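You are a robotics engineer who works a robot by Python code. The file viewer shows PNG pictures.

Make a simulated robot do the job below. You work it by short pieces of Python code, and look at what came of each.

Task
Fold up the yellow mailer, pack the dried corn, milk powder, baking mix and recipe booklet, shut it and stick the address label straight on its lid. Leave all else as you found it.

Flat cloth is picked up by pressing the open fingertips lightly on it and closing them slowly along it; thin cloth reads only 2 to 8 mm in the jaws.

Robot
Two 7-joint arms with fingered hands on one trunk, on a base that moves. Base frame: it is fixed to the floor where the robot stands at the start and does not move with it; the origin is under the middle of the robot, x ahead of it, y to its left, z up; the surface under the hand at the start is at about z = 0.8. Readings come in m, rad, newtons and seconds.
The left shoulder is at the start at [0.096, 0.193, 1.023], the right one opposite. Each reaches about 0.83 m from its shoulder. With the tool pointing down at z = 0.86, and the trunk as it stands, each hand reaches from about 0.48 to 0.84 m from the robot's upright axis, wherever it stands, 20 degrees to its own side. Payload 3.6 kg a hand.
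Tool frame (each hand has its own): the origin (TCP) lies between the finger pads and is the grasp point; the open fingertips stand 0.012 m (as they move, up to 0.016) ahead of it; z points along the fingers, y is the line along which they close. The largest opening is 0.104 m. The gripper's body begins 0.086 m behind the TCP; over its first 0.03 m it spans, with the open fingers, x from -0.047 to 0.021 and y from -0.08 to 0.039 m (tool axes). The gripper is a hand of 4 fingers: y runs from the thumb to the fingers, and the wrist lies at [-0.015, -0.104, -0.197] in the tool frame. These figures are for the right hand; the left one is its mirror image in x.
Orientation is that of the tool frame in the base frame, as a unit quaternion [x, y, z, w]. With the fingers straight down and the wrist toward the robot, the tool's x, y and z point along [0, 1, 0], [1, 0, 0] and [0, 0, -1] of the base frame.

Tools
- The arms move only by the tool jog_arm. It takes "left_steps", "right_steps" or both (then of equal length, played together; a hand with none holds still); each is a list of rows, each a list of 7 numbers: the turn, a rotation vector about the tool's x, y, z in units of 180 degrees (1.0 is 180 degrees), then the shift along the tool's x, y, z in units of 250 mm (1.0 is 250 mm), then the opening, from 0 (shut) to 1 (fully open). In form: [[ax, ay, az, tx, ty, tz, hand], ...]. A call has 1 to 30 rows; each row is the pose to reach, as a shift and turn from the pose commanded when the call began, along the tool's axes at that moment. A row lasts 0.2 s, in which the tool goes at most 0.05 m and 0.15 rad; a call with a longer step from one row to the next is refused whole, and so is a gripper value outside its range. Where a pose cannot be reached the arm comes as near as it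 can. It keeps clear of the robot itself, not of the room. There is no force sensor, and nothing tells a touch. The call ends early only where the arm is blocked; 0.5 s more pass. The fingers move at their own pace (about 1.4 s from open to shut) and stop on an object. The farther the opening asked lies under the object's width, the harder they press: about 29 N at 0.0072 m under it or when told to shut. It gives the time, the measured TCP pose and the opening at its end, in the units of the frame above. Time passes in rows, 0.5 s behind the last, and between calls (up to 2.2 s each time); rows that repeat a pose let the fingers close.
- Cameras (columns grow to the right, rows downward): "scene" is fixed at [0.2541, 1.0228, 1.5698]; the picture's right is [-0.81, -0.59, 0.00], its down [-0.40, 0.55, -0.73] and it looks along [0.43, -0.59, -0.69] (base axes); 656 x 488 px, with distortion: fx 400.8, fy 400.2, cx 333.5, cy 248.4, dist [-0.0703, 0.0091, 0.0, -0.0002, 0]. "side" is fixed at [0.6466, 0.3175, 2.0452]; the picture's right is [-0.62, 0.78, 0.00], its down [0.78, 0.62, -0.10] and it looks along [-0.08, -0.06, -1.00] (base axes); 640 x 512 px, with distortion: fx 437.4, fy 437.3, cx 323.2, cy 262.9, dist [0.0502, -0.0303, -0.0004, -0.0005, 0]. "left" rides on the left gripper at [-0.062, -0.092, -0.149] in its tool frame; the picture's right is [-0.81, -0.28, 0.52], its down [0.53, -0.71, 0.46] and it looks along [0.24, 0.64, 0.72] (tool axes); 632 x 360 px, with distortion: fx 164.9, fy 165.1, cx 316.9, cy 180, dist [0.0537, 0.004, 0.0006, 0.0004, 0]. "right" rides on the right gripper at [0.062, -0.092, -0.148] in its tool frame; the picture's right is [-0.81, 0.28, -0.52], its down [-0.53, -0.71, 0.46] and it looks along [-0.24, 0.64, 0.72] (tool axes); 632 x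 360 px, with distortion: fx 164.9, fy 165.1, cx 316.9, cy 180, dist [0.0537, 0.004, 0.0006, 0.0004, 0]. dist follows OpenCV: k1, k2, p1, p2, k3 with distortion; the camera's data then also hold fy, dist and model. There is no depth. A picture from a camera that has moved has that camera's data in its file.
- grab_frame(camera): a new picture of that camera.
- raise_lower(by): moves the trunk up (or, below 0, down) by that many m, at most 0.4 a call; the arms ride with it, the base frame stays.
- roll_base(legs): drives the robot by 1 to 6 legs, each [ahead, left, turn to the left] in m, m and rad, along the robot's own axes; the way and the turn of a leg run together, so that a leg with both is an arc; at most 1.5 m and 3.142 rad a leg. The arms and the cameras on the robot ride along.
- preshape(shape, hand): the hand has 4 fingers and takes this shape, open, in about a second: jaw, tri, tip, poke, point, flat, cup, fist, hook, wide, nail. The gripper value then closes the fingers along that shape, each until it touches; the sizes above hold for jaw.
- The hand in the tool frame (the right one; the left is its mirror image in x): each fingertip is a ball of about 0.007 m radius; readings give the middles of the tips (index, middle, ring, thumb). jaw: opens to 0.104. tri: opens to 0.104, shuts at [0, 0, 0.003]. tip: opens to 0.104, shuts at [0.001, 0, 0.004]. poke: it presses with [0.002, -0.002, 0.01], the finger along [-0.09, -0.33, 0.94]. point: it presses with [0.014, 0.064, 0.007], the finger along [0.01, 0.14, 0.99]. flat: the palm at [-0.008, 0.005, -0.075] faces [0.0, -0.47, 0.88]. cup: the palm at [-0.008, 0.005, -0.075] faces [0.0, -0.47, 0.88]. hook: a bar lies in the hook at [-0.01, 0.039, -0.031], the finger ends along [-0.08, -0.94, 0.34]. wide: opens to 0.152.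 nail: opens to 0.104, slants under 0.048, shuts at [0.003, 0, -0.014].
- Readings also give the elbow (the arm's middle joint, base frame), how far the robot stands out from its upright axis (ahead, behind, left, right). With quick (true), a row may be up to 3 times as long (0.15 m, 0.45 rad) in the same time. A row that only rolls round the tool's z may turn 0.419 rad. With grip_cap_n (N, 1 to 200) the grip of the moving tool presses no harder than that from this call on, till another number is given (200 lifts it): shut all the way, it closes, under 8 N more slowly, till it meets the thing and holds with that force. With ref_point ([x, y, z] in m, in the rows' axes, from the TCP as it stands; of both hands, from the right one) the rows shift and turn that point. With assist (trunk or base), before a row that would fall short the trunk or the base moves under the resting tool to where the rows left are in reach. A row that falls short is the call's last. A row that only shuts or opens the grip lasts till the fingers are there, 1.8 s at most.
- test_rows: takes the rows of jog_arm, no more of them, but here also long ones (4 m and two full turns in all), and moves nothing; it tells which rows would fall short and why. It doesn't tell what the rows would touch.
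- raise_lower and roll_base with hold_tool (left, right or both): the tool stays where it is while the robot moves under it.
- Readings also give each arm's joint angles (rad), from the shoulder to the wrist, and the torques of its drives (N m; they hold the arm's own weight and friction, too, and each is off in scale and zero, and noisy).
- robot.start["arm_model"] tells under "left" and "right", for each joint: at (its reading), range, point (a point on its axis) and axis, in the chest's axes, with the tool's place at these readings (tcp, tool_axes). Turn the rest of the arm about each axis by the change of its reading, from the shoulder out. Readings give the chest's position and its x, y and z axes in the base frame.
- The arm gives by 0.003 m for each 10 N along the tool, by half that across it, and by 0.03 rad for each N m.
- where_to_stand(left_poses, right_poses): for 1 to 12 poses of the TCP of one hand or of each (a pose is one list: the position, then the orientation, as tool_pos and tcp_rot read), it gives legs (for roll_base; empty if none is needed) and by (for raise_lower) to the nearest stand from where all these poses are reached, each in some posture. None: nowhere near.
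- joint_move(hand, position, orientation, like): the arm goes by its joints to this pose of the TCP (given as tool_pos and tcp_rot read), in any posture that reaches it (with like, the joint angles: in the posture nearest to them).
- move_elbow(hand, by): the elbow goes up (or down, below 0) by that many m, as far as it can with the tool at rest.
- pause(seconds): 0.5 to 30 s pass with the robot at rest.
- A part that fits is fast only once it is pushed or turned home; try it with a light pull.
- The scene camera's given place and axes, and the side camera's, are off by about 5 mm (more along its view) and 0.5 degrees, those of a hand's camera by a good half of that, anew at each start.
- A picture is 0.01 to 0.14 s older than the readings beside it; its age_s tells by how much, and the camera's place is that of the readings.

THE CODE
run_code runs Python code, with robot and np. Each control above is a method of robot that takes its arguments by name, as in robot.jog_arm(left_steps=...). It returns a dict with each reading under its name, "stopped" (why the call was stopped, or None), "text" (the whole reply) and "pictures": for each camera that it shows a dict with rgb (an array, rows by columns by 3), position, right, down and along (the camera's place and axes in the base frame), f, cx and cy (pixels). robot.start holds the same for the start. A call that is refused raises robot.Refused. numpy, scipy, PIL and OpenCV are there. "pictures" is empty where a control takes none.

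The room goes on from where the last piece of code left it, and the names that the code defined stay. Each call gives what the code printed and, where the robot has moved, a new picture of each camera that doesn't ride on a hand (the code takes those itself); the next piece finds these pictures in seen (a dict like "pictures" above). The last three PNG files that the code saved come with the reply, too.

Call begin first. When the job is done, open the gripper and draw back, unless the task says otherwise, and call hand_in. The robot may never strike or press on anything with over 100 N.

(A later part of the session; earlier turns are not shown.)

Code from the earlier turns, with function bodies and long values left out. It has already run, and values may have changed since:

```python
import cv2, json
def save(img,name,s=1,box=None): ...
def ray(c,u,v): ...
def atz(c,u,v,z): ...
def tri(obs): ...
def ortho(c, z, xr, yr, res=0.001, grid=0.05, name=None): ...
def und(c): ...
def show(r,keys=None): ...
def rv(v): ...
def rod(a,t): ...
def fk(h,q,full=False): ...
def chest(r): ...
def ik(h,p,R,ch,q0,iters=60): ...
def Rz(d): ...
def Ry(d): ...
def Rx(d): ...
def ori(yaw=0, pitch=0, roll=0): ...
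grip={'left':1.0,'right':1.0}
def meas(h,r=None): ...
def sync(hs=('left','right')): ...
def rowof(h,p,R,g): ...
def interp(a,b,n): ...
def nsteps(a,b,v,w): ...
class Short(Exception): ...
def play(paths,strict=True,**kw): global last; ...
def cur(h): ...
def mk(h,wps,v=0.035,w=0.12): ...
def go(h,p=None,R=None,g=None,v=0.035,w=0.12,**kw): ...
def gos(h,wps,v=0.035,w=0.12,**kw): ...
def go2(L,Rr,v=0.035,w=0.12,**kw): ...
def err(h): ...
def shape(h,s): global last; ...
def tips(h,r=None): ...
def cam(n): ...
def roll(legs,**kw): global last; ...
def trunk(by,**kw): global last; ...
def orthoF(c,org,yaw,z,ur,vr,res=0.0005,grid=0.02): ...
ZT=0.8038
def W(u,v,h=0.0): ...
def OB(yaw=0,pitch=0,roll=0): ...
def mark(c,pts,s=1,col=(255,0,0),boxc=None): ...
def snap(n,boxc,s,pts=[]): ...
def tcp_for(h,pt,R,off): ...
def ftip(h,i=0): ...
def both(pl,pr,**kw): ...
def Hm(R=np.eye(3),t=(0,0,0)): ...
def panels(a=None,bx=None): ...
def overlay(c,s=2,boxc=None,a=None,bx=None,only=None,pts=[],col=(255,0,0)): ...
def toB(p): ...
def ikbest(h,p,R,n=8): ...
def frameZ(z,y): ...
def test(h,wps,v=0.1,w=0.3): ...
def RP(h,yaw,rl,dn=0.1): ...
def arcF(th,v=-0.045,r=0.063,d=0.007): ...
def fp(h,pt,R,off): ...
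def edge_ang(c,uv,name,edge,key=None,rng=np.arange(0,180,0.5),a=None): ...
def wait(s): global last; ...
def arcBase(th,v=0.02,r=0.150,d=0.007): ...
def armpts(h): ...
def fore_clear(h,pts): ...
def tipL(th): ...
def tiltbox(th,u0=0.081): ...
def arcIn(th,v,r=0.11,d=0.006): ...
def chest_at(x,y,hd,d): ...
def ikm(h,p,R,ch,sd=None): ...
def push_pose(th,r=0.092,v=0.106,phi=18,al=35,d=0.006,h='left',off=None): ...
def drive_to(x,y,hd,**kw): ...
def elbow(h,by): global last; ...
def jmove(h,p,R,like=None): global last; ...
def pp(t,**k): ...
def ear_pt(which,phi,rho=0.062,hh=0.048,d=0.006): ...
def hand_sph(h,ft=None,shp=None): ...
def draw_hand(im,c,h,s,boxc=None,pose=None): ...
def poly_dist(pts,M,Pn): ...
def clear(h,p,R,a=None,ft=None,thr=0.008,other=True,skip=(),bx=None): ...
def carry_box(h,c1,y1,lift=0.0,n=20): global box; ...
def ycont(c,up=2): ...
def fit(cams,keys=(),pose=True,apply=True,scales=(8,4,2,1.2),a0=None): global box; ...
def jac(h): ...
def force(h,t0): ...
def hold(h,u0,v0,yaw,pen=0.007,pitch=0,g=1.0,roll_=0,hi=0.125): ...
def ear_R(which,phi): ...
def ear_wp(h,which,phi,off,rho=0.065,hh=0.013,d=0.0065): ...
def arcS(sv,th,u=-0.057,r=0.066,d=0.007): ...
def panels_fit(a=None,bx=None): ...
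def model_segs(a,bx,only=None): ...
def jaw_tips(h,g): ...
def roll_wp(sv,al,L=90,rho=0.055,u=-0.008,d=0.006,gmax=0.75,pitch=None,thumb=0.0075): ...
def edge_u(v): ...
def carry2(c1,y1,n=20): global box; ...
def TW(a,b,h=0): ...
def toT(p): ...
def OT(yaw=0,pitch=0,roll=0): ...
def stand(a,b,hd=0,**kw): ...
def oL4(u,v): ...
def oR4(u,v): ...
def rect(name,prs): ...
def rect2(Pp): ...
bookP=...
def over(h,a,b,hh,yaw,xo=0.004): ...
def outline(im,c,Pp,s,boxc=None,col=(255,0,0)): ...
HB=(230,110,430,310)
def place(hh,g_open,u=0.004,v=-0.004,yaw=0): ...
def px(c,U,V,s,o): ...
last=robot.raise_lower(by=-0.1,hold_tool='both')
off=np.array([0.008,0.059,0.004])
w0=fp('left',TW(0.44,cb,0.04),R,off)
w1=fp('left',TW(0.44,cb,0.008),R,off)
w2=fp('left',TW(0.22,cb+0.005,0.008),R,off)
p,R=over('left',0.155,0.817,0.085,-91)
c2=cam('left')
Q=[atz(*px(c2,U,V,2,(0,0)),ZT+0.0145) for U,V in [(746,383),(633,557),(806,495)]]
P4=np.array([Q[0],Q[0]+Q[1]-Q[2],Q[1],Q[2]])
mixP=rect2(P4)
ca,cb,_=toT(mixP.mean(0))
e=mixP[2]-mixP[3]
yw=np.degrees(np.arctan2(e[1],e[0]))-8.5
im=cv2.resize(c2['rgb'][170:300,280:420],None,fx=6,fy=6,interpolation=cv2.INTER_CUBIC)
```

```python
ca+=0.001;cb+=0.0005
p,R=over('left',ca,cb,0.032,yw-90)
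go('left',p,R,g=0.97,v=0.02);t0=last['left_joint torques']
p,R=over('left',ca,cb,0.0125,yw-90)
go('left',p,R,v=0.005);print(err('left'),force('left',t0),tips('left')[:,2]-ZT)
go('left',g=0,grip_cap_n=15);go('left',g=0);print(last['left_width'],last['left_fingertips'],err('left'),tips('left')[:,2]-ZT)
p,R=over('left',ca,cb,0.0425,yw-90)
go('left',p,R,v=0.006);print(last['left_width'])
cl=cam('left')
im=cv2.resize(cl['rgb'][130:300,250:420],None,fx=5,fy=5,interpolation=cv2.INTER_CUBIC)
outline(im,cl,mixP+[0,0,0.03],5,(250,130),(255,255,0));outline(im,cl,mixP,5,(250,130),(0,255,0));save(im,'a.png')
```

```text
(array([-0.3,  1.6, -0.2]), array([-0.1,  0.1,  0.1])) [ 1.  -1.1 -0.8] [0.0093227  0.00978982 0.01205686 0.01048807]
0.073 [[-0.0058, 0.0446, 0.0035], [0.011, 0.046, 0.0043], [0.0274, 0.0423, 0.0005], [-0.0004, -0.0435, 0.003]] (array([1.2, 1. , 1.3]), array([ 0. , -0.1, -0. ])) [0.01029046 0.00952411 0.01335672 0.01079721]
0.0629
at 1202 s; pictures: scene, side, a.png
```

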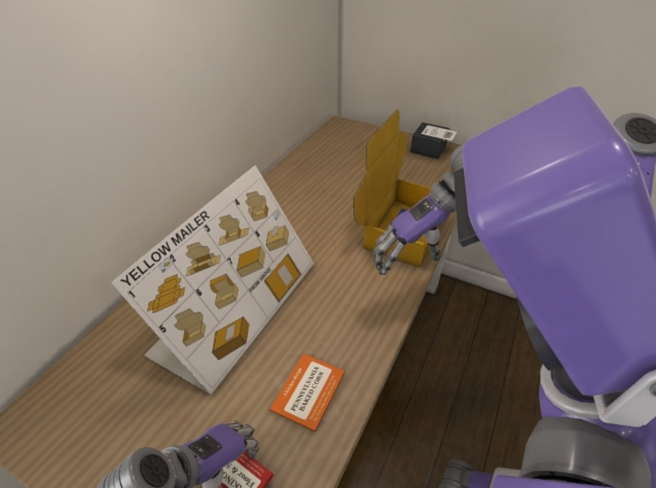

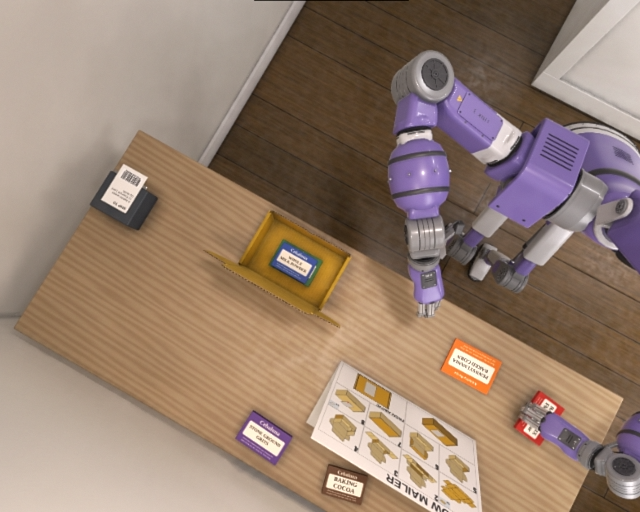

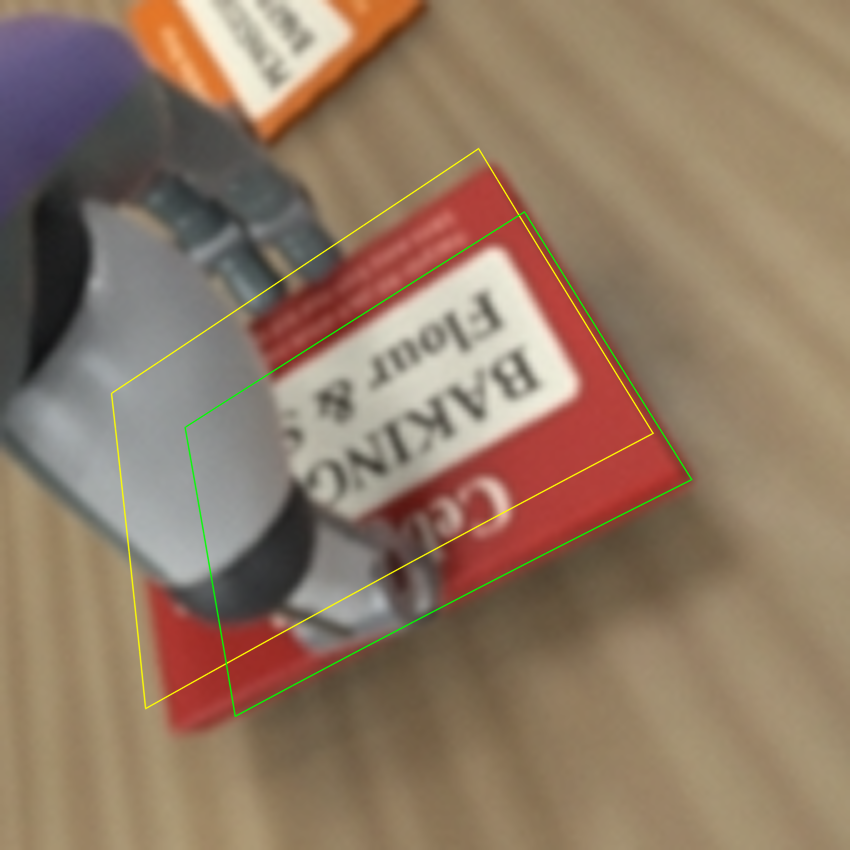

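```python
wait(1);print(last['left_width'],last['left_fingertips'])
cl=cam('left')
im=cv2.resize(cl['rgb'][130:300,250:420],None,fx=5,fy=5,interpolation=cv2.INTER_CUBIC)
outline(im,cl,mixP+[0,0,0.03],5,(250,130),(255,255,0));outline(im,cl,mixP,5,(250,130),(0,255,0));save(im,'a.png')
cr=cam('right');save(cr['rgb'],'b.png',6,(200,30,340,130))
```

```text
0.0631 [[-0.0061, 0.0418, 0.0041], [0.0112, 0.0423, 0.0036], [0.0273, 0.0407, -0.0003], [0.0003, -0.0393, 0.0025]]
at 1203 s; pictures: scene, side, a.png, b.png
```

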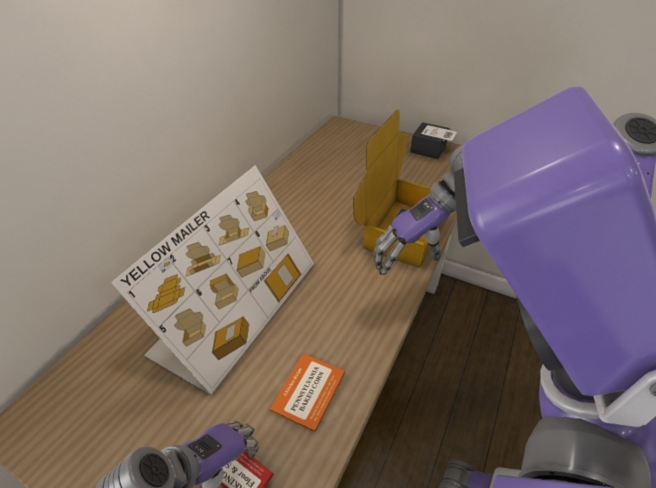

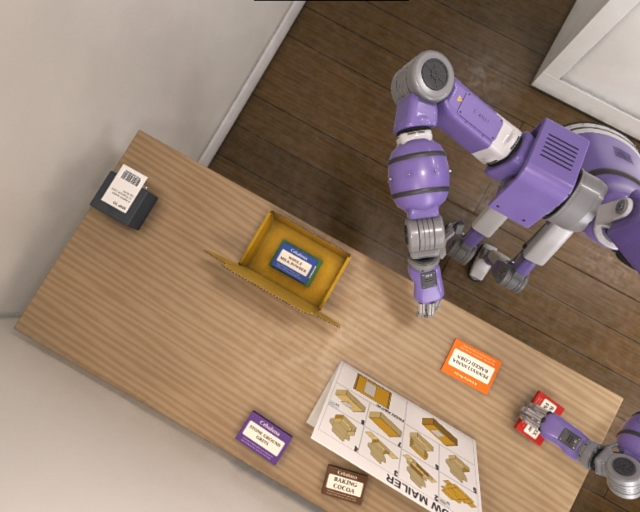

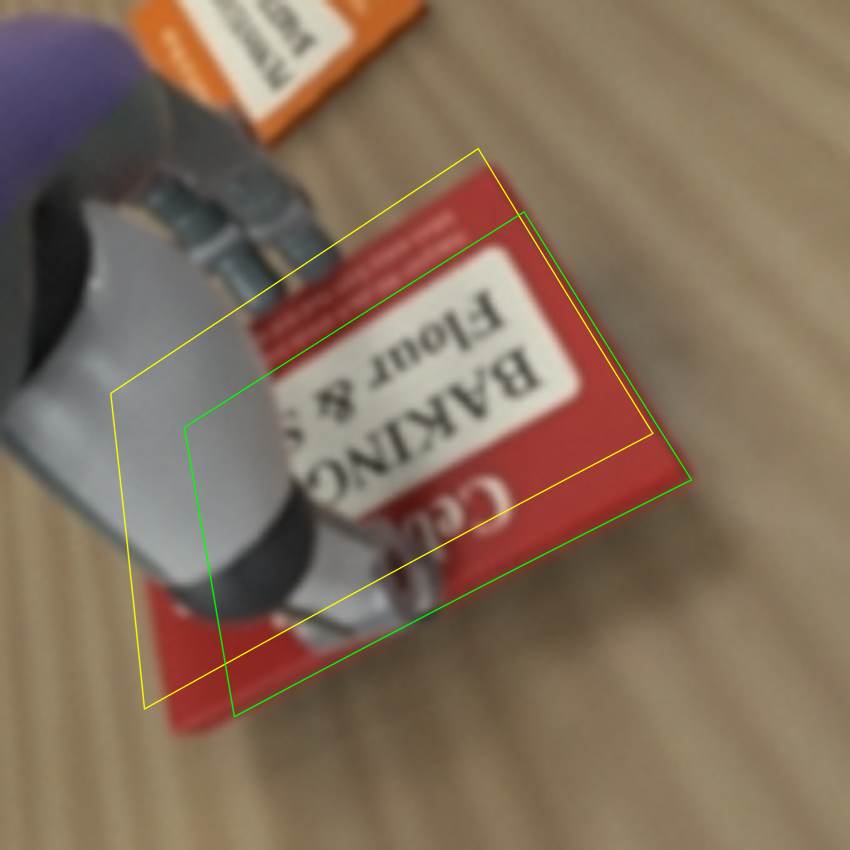

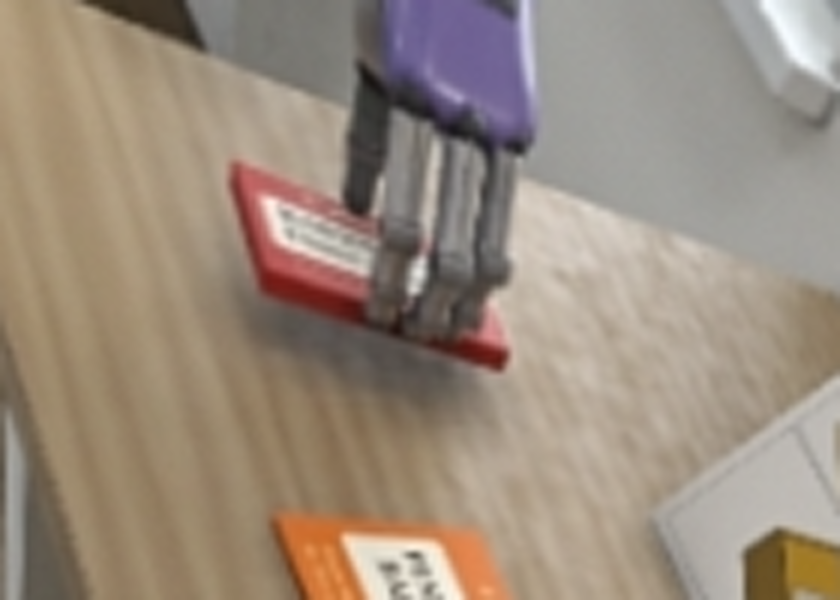

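```python
t0=last['left_joint torques']
p,R=over('left',ca,cb,0.021,yw-90)
go('left',p,R,v=0.004);print(err('left'),force('left',t0),last['left_width'])
go('left',g=0.97,grip_cap_n=200);go('left',g=0.97)
cl=cam('left')
im=cv2.resize(cl['rgb'][130:300,250:420],None,fx=5,fy=5,interpolation=cv2.INTER_CUBIC)
outline(im,cl,mixP,5,(250,130),(0,255,0));save(im,'a.png')
cr=cam('right');im=cv2.resize(cr['rgb'][40:130,210:320],None,fx=8,fy=8,interpolation=cv2.INTER_CUBIC);outline(im,cr,mixP,8,(210,40),(0,255,0));outline(im,cr,mixP-[0,0,0.0145],8,(210,40),(0,255,255));save(im,'b.png')
```

```text
(array([-1.4,  0.8,  0.3]), array([-0.1, -0. , -0. ])) [-0.9 -0.1 -0.2] 0.0631
at 1210 s; pictures: scene, side, a.png, b.png
```

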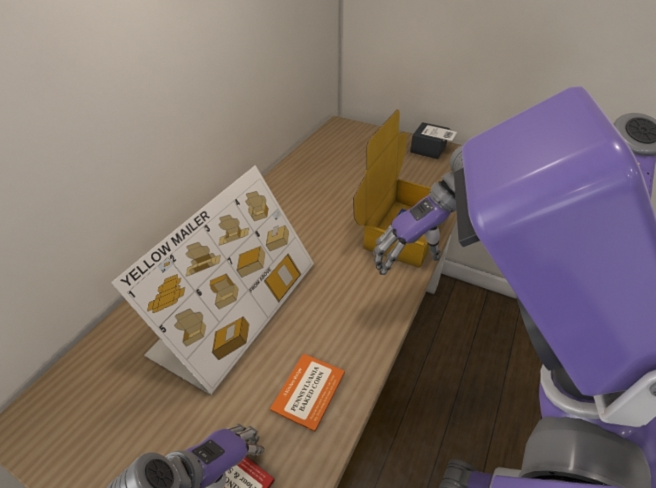

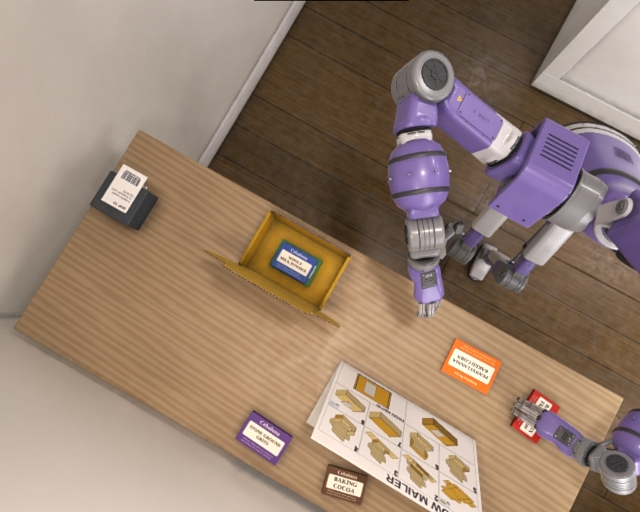

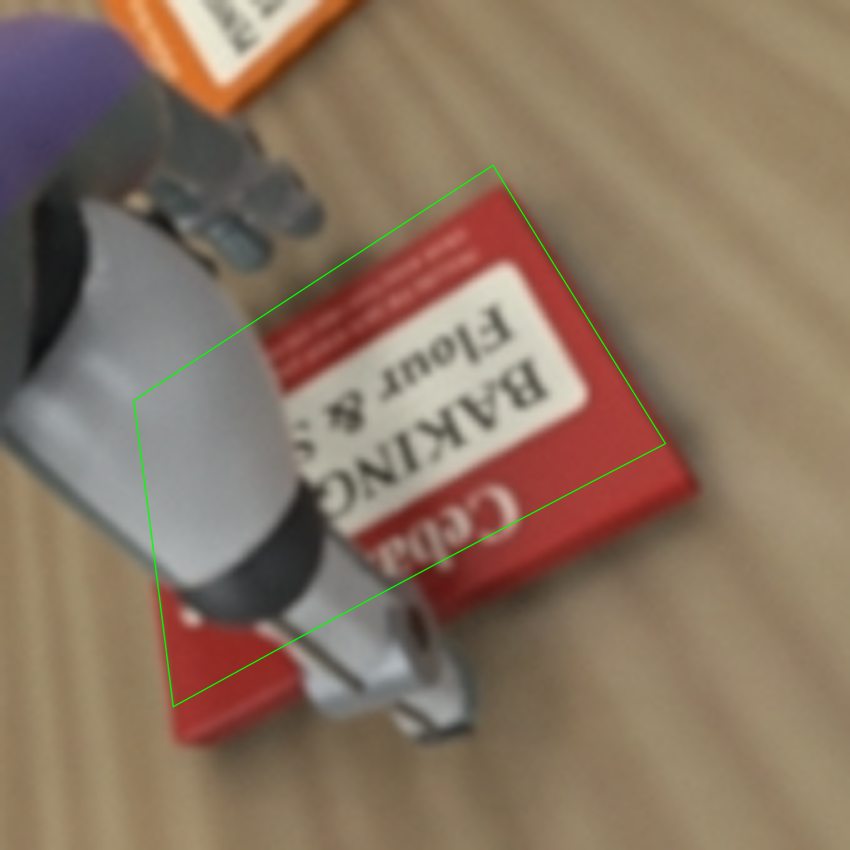

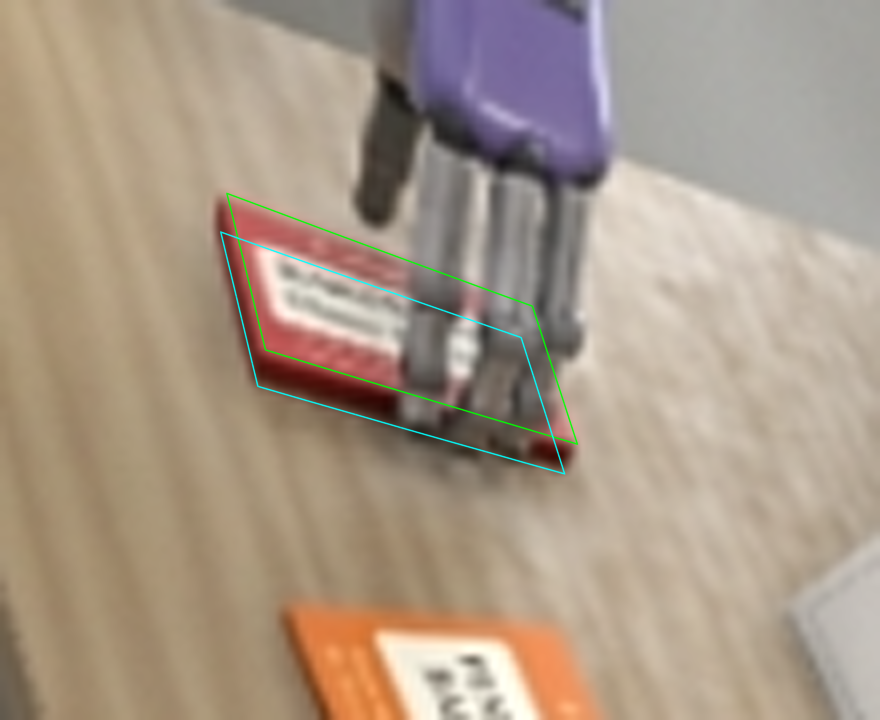

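```python
for z in [0.008,0.011]:
    rect2(np.array([atz(*px(cl,U,V,5,(250,130)),ZT+z) for U,V in [(503,184),(140,420),(176,736),(690,478)]]))
p_,e_=tri([px(cl,503,184,5,(250,130)),px(cr,258,356,8,(210,40))]);print(toT(p_),e_)
p_,e_=tri([px(cl,690,478,5,(250,130)),px(cr,220,195,8,(210,40))]);print(toT(p_),e_)
cb+=0.002
p,R=over('left',ca,cb,0.016,yw-90);go('left',p,R,v=0.004);t0=last['left_joint torques']
for z in [0.013,0.011,0.009,0.007]:
    p,R=over('left',ca,cb,z,yw-90);go('left',p,R,v=0.004);f=force('left',t0);print(z,err('left'),f,np.round(tips('left')[:,2]-ZT,4))
    if f[2]<-4: break
```

```text
centre [0.1539 0.8283 0.008 ] len 0.1196 0.08 yaws (table) -6.1 83.7
centre [0.1528 0.8301 0.011 ] len 0.1174 0.0785 yaws (table) -6.1 83.7
[0.08995526 0.79569525 0.0093687 ] [array([ 0.5, -0.2]), array([0.3, 0.1])]
[0.0981413  0.87550208 0.00954948] [array([ 0.1, -0. ]), array([0.1, 0. ])]
0.013 (array([-1.5,  2.3, -1.5]), array([-0.1, -0. , -0.2])) [0.1 0.4 0.1] [0.0088 0.0075 0.0118 0.009 ]
0.011 (array([0.2, 1.4, 1.1]), array([-0.1, -0. , -0.2])) [ 0.   0.3 -0.2] [0.0094 0.0081 0.0124 0.0096]
0.009 (array([-0.4,  2.3, -0.6]), array([-0.1, -0. , -0.2])) [-0.   0.3 -0.3] [0.0057 0.0044 0.0087 0.0059]
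0.007 (array([-0.8,  2.9, -0.2]), array([-0.1, -0.1, -0.2])) [ 0.1  0.3 -2.2] [0.0041 0.0028 0.0072 0.0043]
at 1215 s; pictures: scene, side
```

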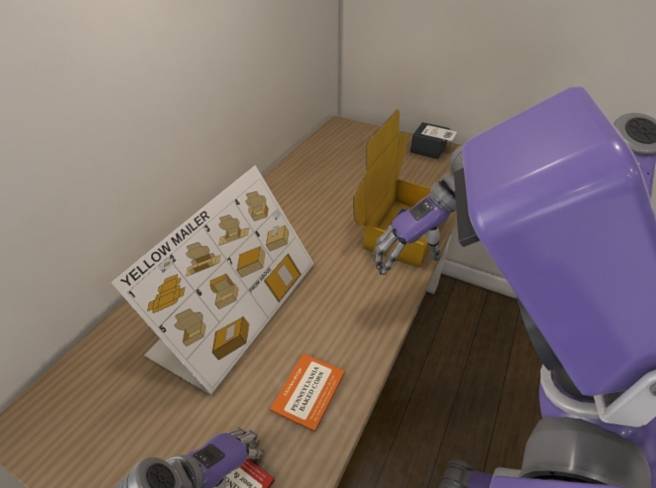

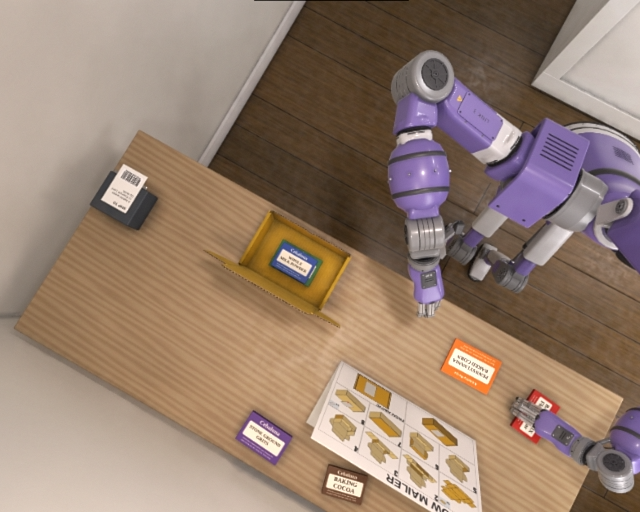

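```python
go('left',g=0,grip_cap_n=15);go('left',g=0);print(last['left_width'],last['left_fingertips'],err('left'),tips('left')[:,2]-ZT)
p,R=over('left',ca,cb,0.04,yw-90)
go('left',p,R,v=0.006);print(last['left_width']);wait(1);print(last['left_width'])
cl=cam('left');save(cl['rgb'],'a.png',5,(250,130,420,300))
cr=cam('right');save(cr['rgb'],'b.png',8,(210,40,320,130))
```

```text
0.0796 [[-0.006, 0.0433, 0.0032], [0.0112, 0.0442, 0.0033], [0.0283, 0.0422, -0.0002], [-0.0004, -0.051, 0.0035]] (array([-0.9,  2.6, -0.2]), array([-0.2, -0.2, -0.2])) [0.00375351 0.00372445 0.00728308 0.00309011]
0.0764
0.0763
at 1221 s; pictures: scene, side, a.png, b.png
```

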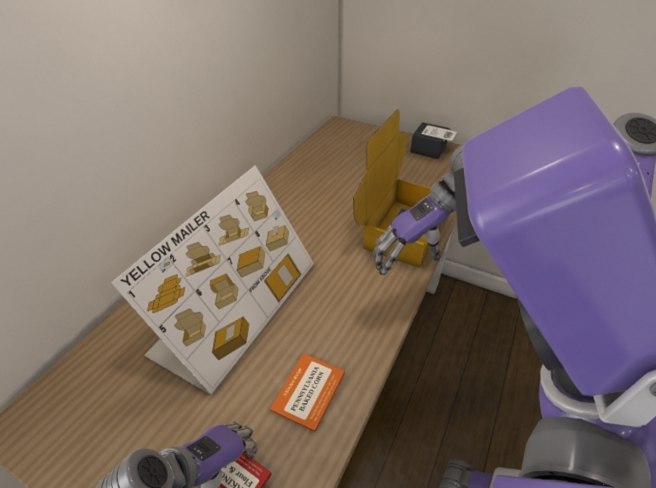

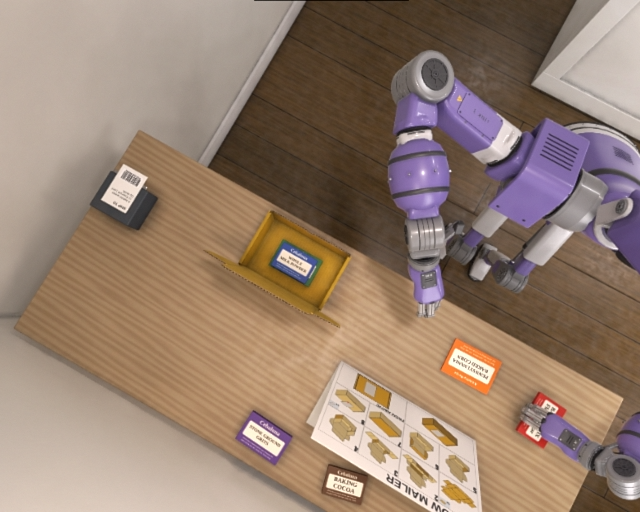

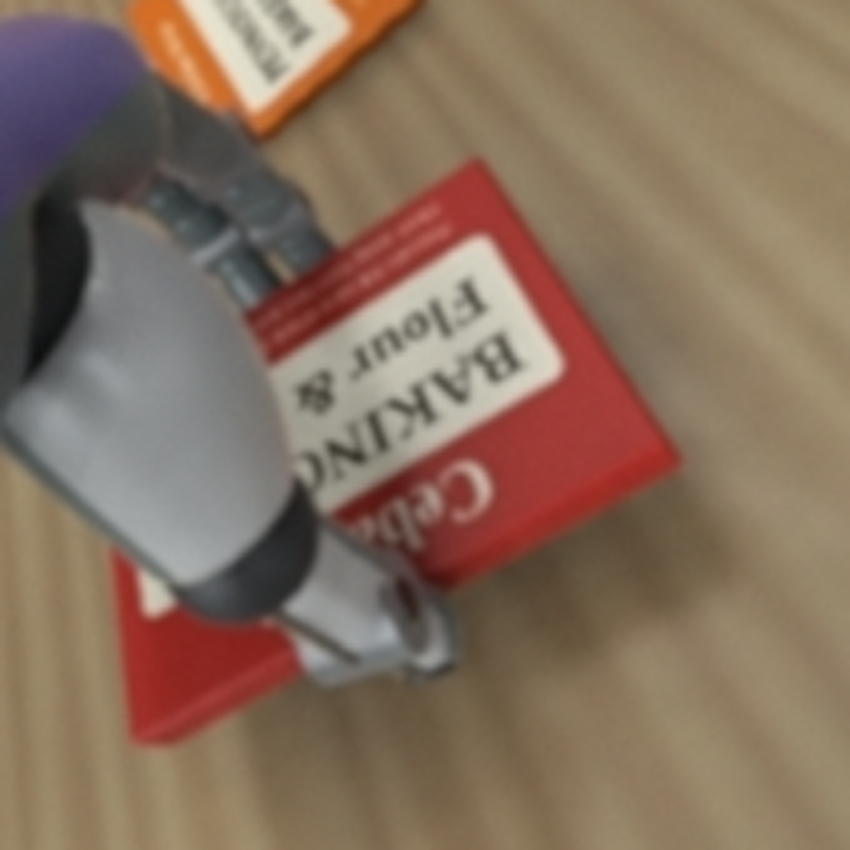

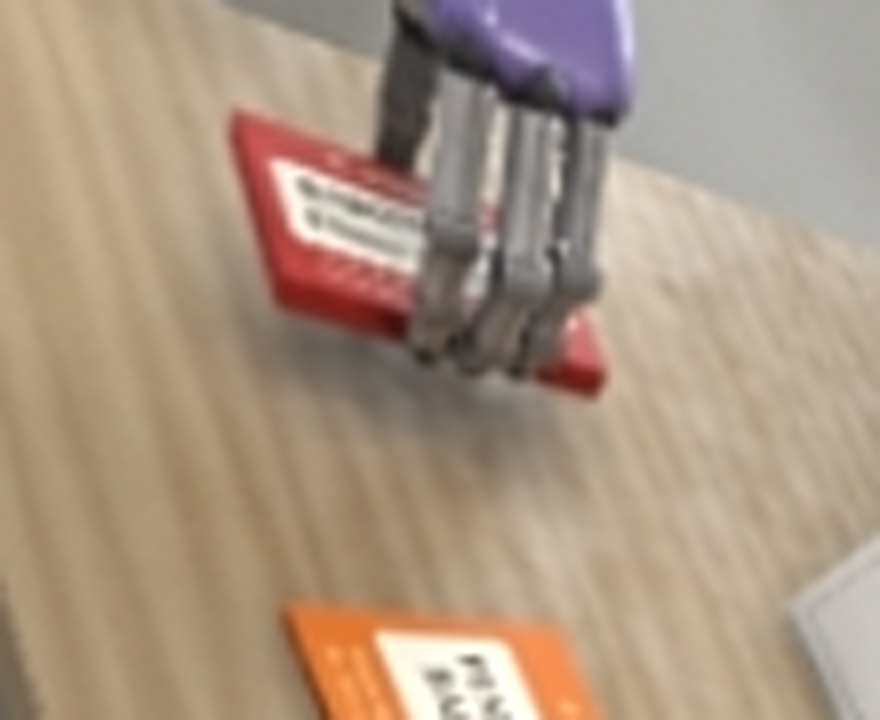

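```python
print(last['left_fingertips'])
p,R=over('left',0.10,0.82,0.14,yw-90)
go('left',p,R,v=0.015)
go('left',TW(0.075,0.76,0.14),OT(-15),v=0.02,w=0.08);print(last['left_width'])
last=robot.raise_lower(by=0.1,hold_tool='both');sync(['left','right']);grip['left']=0;print(last['stands out'])
stand(-0.39,-0.03);show(last);print(last['left_width'],last['stands out'])
sync(['left','right']);grip['left']=0
def down_to_touch(h,fn,hs,thr=3.0):
    go(h,*fn(hs[0]),v=0.015);go(h,*fn(hs[0]-0.002),v=0.004);t0=last[h+'_joint torques']
    for z in hs[1:]:
        go(h,*fn(z),v=0.004);f=force(h,t0);print(round(z,4),err(h)[0],f)
        if f[2]<-thr: return z
    return z
go('left',W(0.002,-0.004,0.135),OB(0),v=0.02);print(err('left'))
z=down_to_touch('left',lambda z:(W(0.002,-0.004,z),OB(0)),[0.056,0.046,0.043,0.040,0.0375,0.035,0.033])
cl=cam('left');save(cl['rgb'],'a.png',3,HB)
```

```text
[[-0.0049, 0.042, 0.004], [0.0109, 0.0426, 0.0039], [0.0282, 0.041, 0.0003], [0.0005, -0.0484, 0.0028]]
0.0759
[0.505, 0.26, 0.499, 0.573]
base [0.1111, 0.0454, 0.149] None
left [0.5158 0.2476 0.9425] [0.745 0.667 0.001 0.001] w 0.0752 q [ 1.06  0.91 -0.84  2.34  0.65 -1.45  0.86] elb [0.24 0.5  1.07]
right [ 0.5238 -0.1469  0.9927] [ 0.318  0.948 -0.001  0.002] w 0.1018 q [ 0.36  1.67 -0.13  2.3   1.57 -0.74 -0.06] elb [ 0.27 -0.44  1.24]
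chest [0.1462, 0.0512, 1.2281] 23.3 trav [-0.45, 0.087] base [0.1111, 0.0454, 0.149] stop None
0.0752 [0.505, 0.26, 0.5, 0.572]
(array([ 1.2, -1.5,  1.1]), array([ 0.1, -0.1, -0.2]))
0.046 [-0.1  0.  -0.5] [-3.1  2.2  3. ]
0.043 [ 0.8 -0.8 -1.3] [-1.5  0.2  1.3]
0.04 [-0.2 -0.4  0.3] [-1.7  1.2  0.6]
0.0375 [-0.  -1.7  0.7] [-1.6  0.4  0.3]
0.035 [ 1.4 -0.6  2.2] [-0.1 -0.8 -4.9]
at 1241 s; pictures: scene, side, a.png
```

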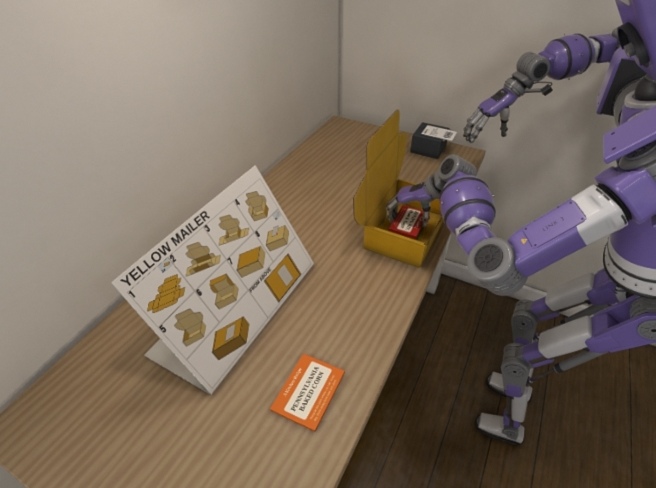

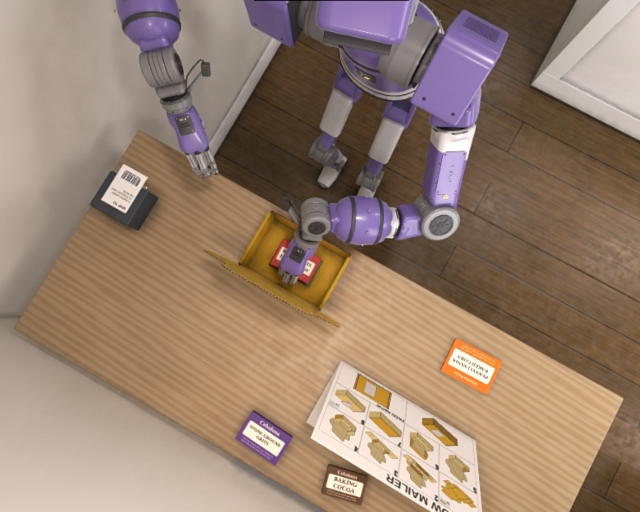

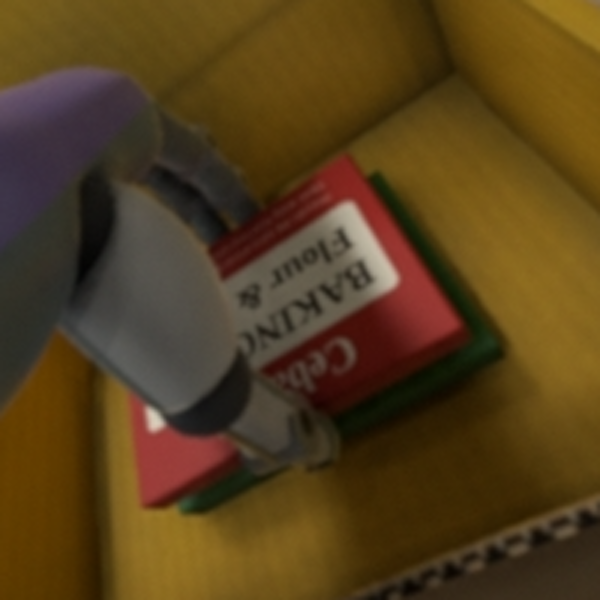

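```python
go('left',W(0.002,-0.004,0.036),v=0.004)
go('left',g=0.93,grip_cap_n=200);go('left',g=0.93)
go('left',W(0.002,-0.004,0.07),v=0.008);go('left',W(-0.02,-0.004,0.14),v=0.02)
cl=cam('left');save(cl['rgb'],'a.png',3,HB)
go('left',TW(0.05,0.14,0.15),OT(-15),g=1,v=0.03)
stand(-0.40,0.50);show(last);sync(['left','right'])
p,R=over('left',0.121,0.64,0.075,2)
go('left',p,R,v=0.03);show(last)
c2=cam('left')
im=cv2.resize(c2['rgb'],None,fx=2,fy=2,interpolation=cv2.INTER_CUBIC);outline(im,c2,bookP,2,None,(0,255,0));save(im,'b.png');print(toT(bookP))
```

```text
base [0.0245, 0.5374, 0.151] None
left [0.4365 0.7414 0.954 ] [0.746 0.666 0.002 0.001] w 0.0968 q [ 1.09  0.9  -0.81  2.33  0.69 -1.47  0.83] elb [0.17 0.98 1.07]
right [0.4376 0.3439 0.9931] [ 0.318  0.948 -0.001  0.002] w 0.1018 q [ 0.37  1.67 -0.13  2.3   1.57 -0.73 -0.06] elb [0.18 0.05 1.25]
chest [0.0619, 0.5434, 1.2275] 23.3 trav [-0.449, 0.087] base [0.0245, 0.5374, 0.151] stop None
left [0.5202 0.752  0.8817] [ 0.64   0.768  0.    -0.002] w 0.0968 q [ 1.08  0.66 -0.88  1.92  0.41 -1.43  0.95] elb [0.2  0.93 1.03]
right [0.4379 0.3435 0.993 ] [ 0.318  0.948 -0.001  0.002] w 0.1018 q [ 0.37  1.67 -0.13  2.3   1.57 -0.73 -0.06] elb [0.18 0.05 1.25]
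chest [0.0622, 0.543, 1.2275] 23.3 trav [-0.449, 0.087] base [0.0246, 0.5373, 0.151] stop None
[[0.07568282 0.54917127 0.00693626]
 [0.17075994 0.55283709 0.00754952]
 [0.16794282 0.69081198 0.00697955]
 [0.06981095 0.68606081 0.00700403]]
at 1254 s; pictures: scene, side, a.png, b.png
```

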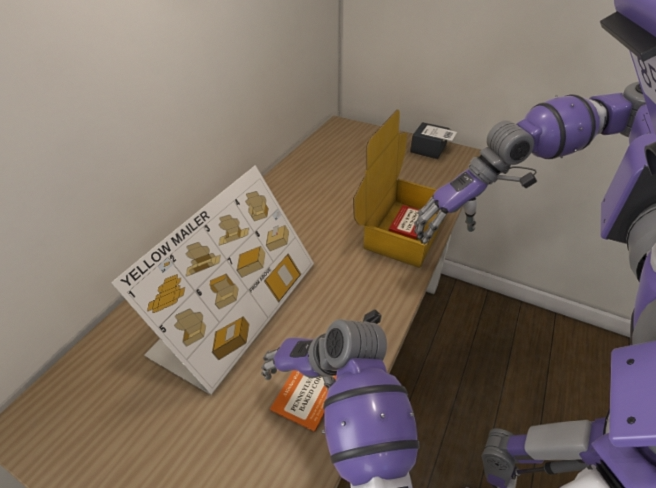

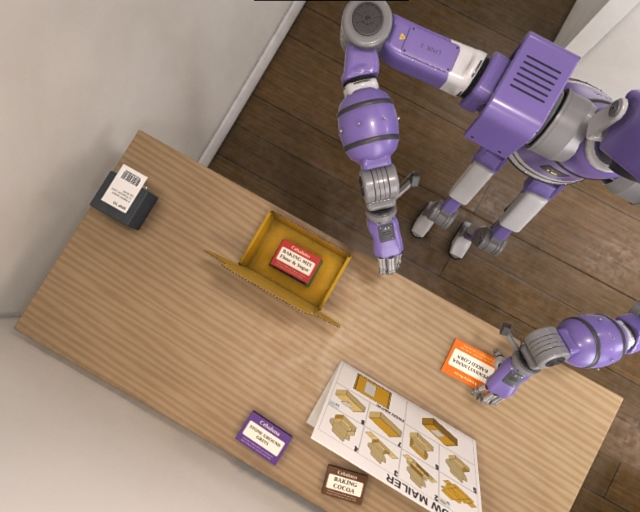

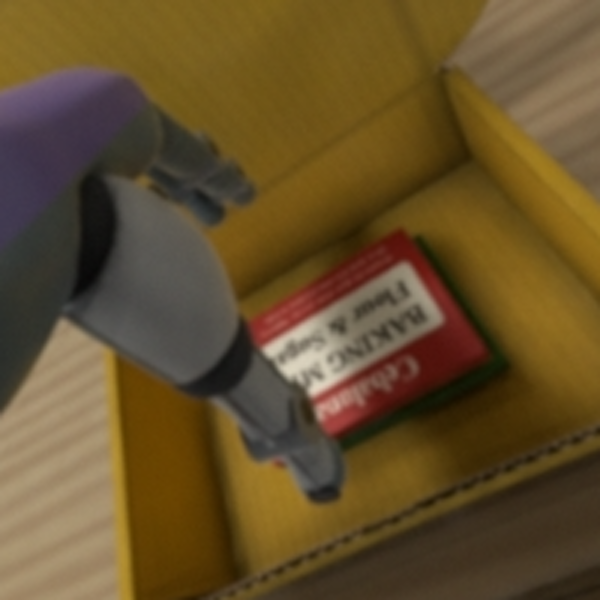

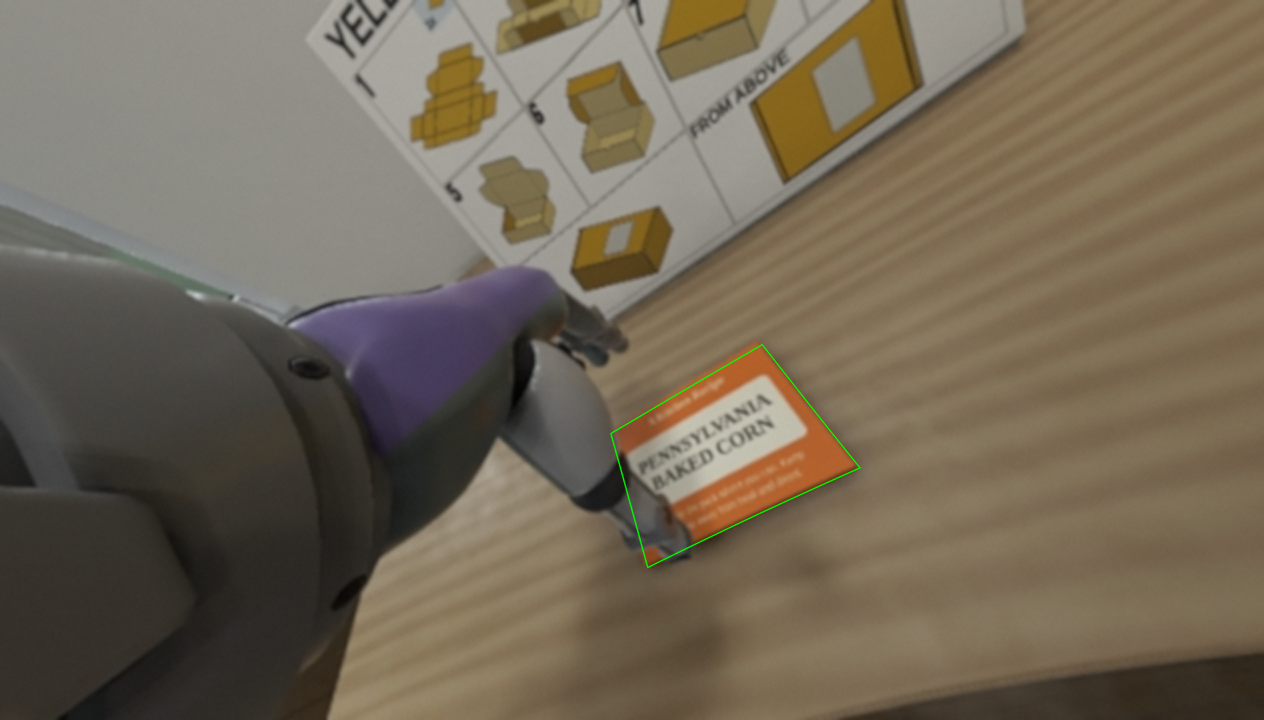

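```python
shape('left','wide');sync(['left'])
go('left',g=0.74);go('left',g=0.74);print(last['left_width'],last['left_fingertips'])
ca,cb=0.1212,0.6197
z=down_to_touch('left',lambda z:over('left',ca,cb,z,2),[0.024,0.016,0.013,0.011,0.009,0.007,0.005,0.003],thr=2.5)
print(np.round(toT(tips('left')),4))
cl=cam('left');im=cv2.resize(cl['rgb'][130:310,250:450],None,fx=5,fy=5,interpolation=cv2.INTER_CUBIC)
outline(im,cl,bookP,5,(250,130),(0,255,0));save(im,'a.png')
```

```text
0.1115 [[-0.0065, 0.0624, 0.002], [0.0114, 0.063, 0.0016], [0.027, 0.0634, -0.0016], [-0.0004, -0.0637, -0.0003]]
0.016 [ 0.8 -0.1 -1.7] [-1.  -0.   1.3]
0.013 [ 0.7 -0.4 -1.9] [-0.3 -0.1  0.5]
0.011 [ 0.1 -1.4 -2.1] [-0.6 -0.1  0.3]
0.009 [ 0.3 -0.4 -1.8] [-0.5 -0.   0.5]
0.007 [ 0.7 -0.6 -1.6] [-1.  -0.2 -0.4]
0.005 [ 1.  -0.6  0. ] [-1.4 -0.  -2.2]
0.003 [ 1.7 -0.3  2.5] [ 0.6 -0.7 -5.9]
[[0.1856 0.6114 0.0045]
 [0.1855 0.6293 0.0048]
 [0.1851 0.6449 0.0079]
 [0.0589 0.6122 0.0054]]
at 1264 s; pictures: scene, side, a.png
```

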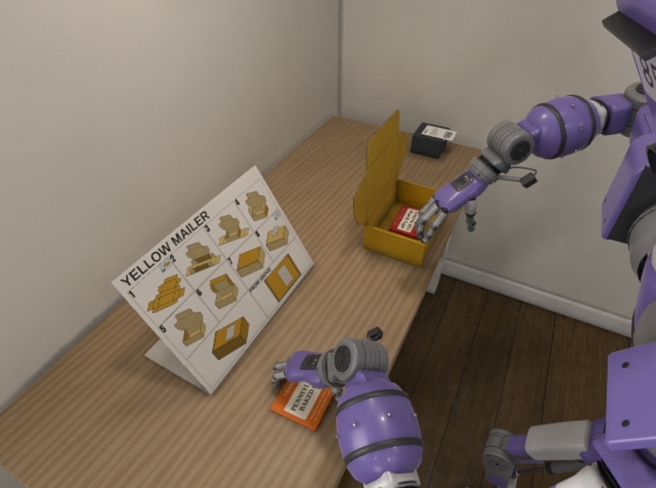

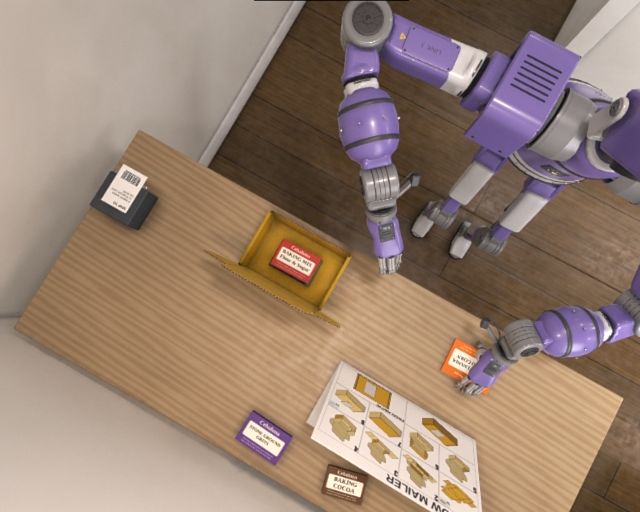

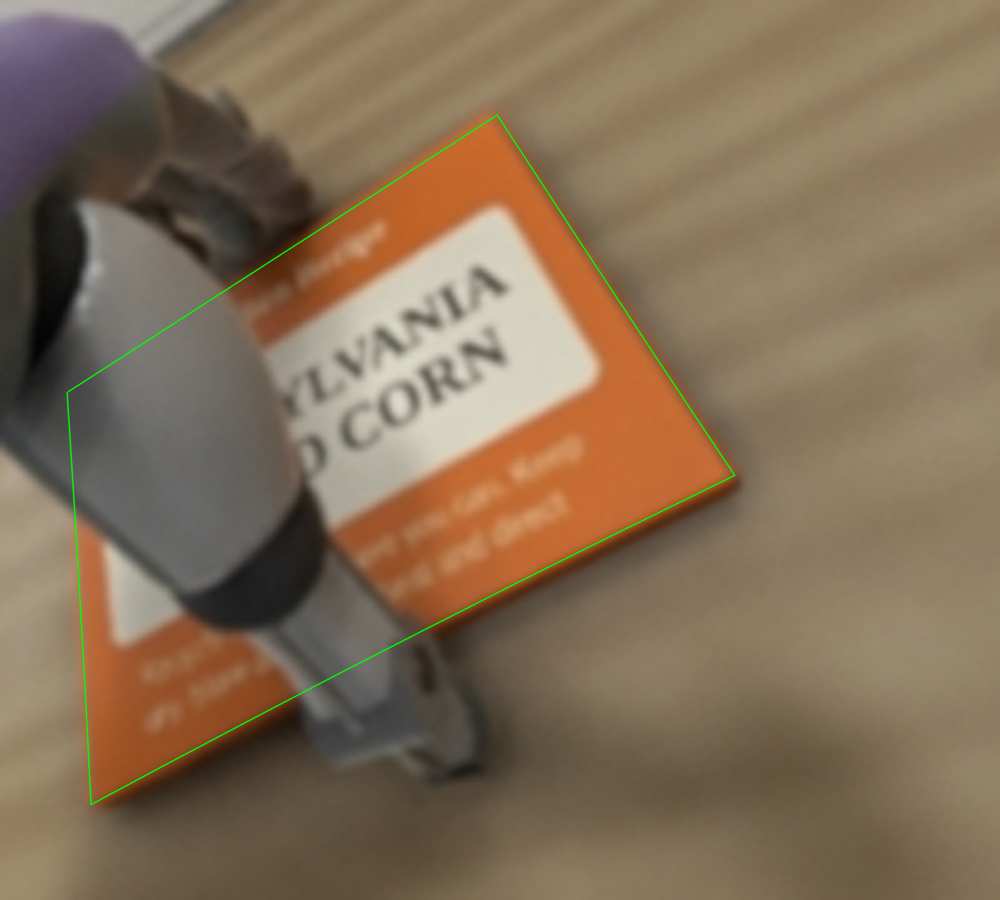

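```python
go('left',*over('left',ca,cb,0.0078,2),v=0.004)
go('left',g=0,grip_cap_n=12);go('left',g=0);print(last['left_width'],last['left_fingertips'],err('left'),tips('left')[:,2]-ZT)
go('left',*over('left',ca,cb,0.014,2),v=0.002);print(last['left_width'])
go('left',*over('left',ca,cb,0.035,2),v=0.005);print(last['left_width']);wait(2);print(last['left_width'],last['left_fingertips'])
cl=cam('left');save(cl['rgb'],'a.png',5,(250,130,450,310))
cr=cam('right');save(cr['rgb'],'b.png',2)
```

```text
0.0996 [[-0.0058, 0.0519, 0.0053], [0.0113, 0.0514, 0.0043], [0.0278, 0.0502, 0.0012], [0.0003, -0.0596, 0.0022]] (array([ 0.8, -0.3, -0.3]), array([-0.1, -0.7,  0.2])) [0.00279373 0.00372195 0.00674465 0.00464337]
0.091
0.0689
0.0059 [[-0.0053, 0.0131, 0.0039], [0.0108, 0.0033, 0.0039], [0.0273, 0.005, 0.001], [-0.0001, -0.0136, 0.0032]]
at 1271 s; pictures: scene, side, a.png, b.png
```

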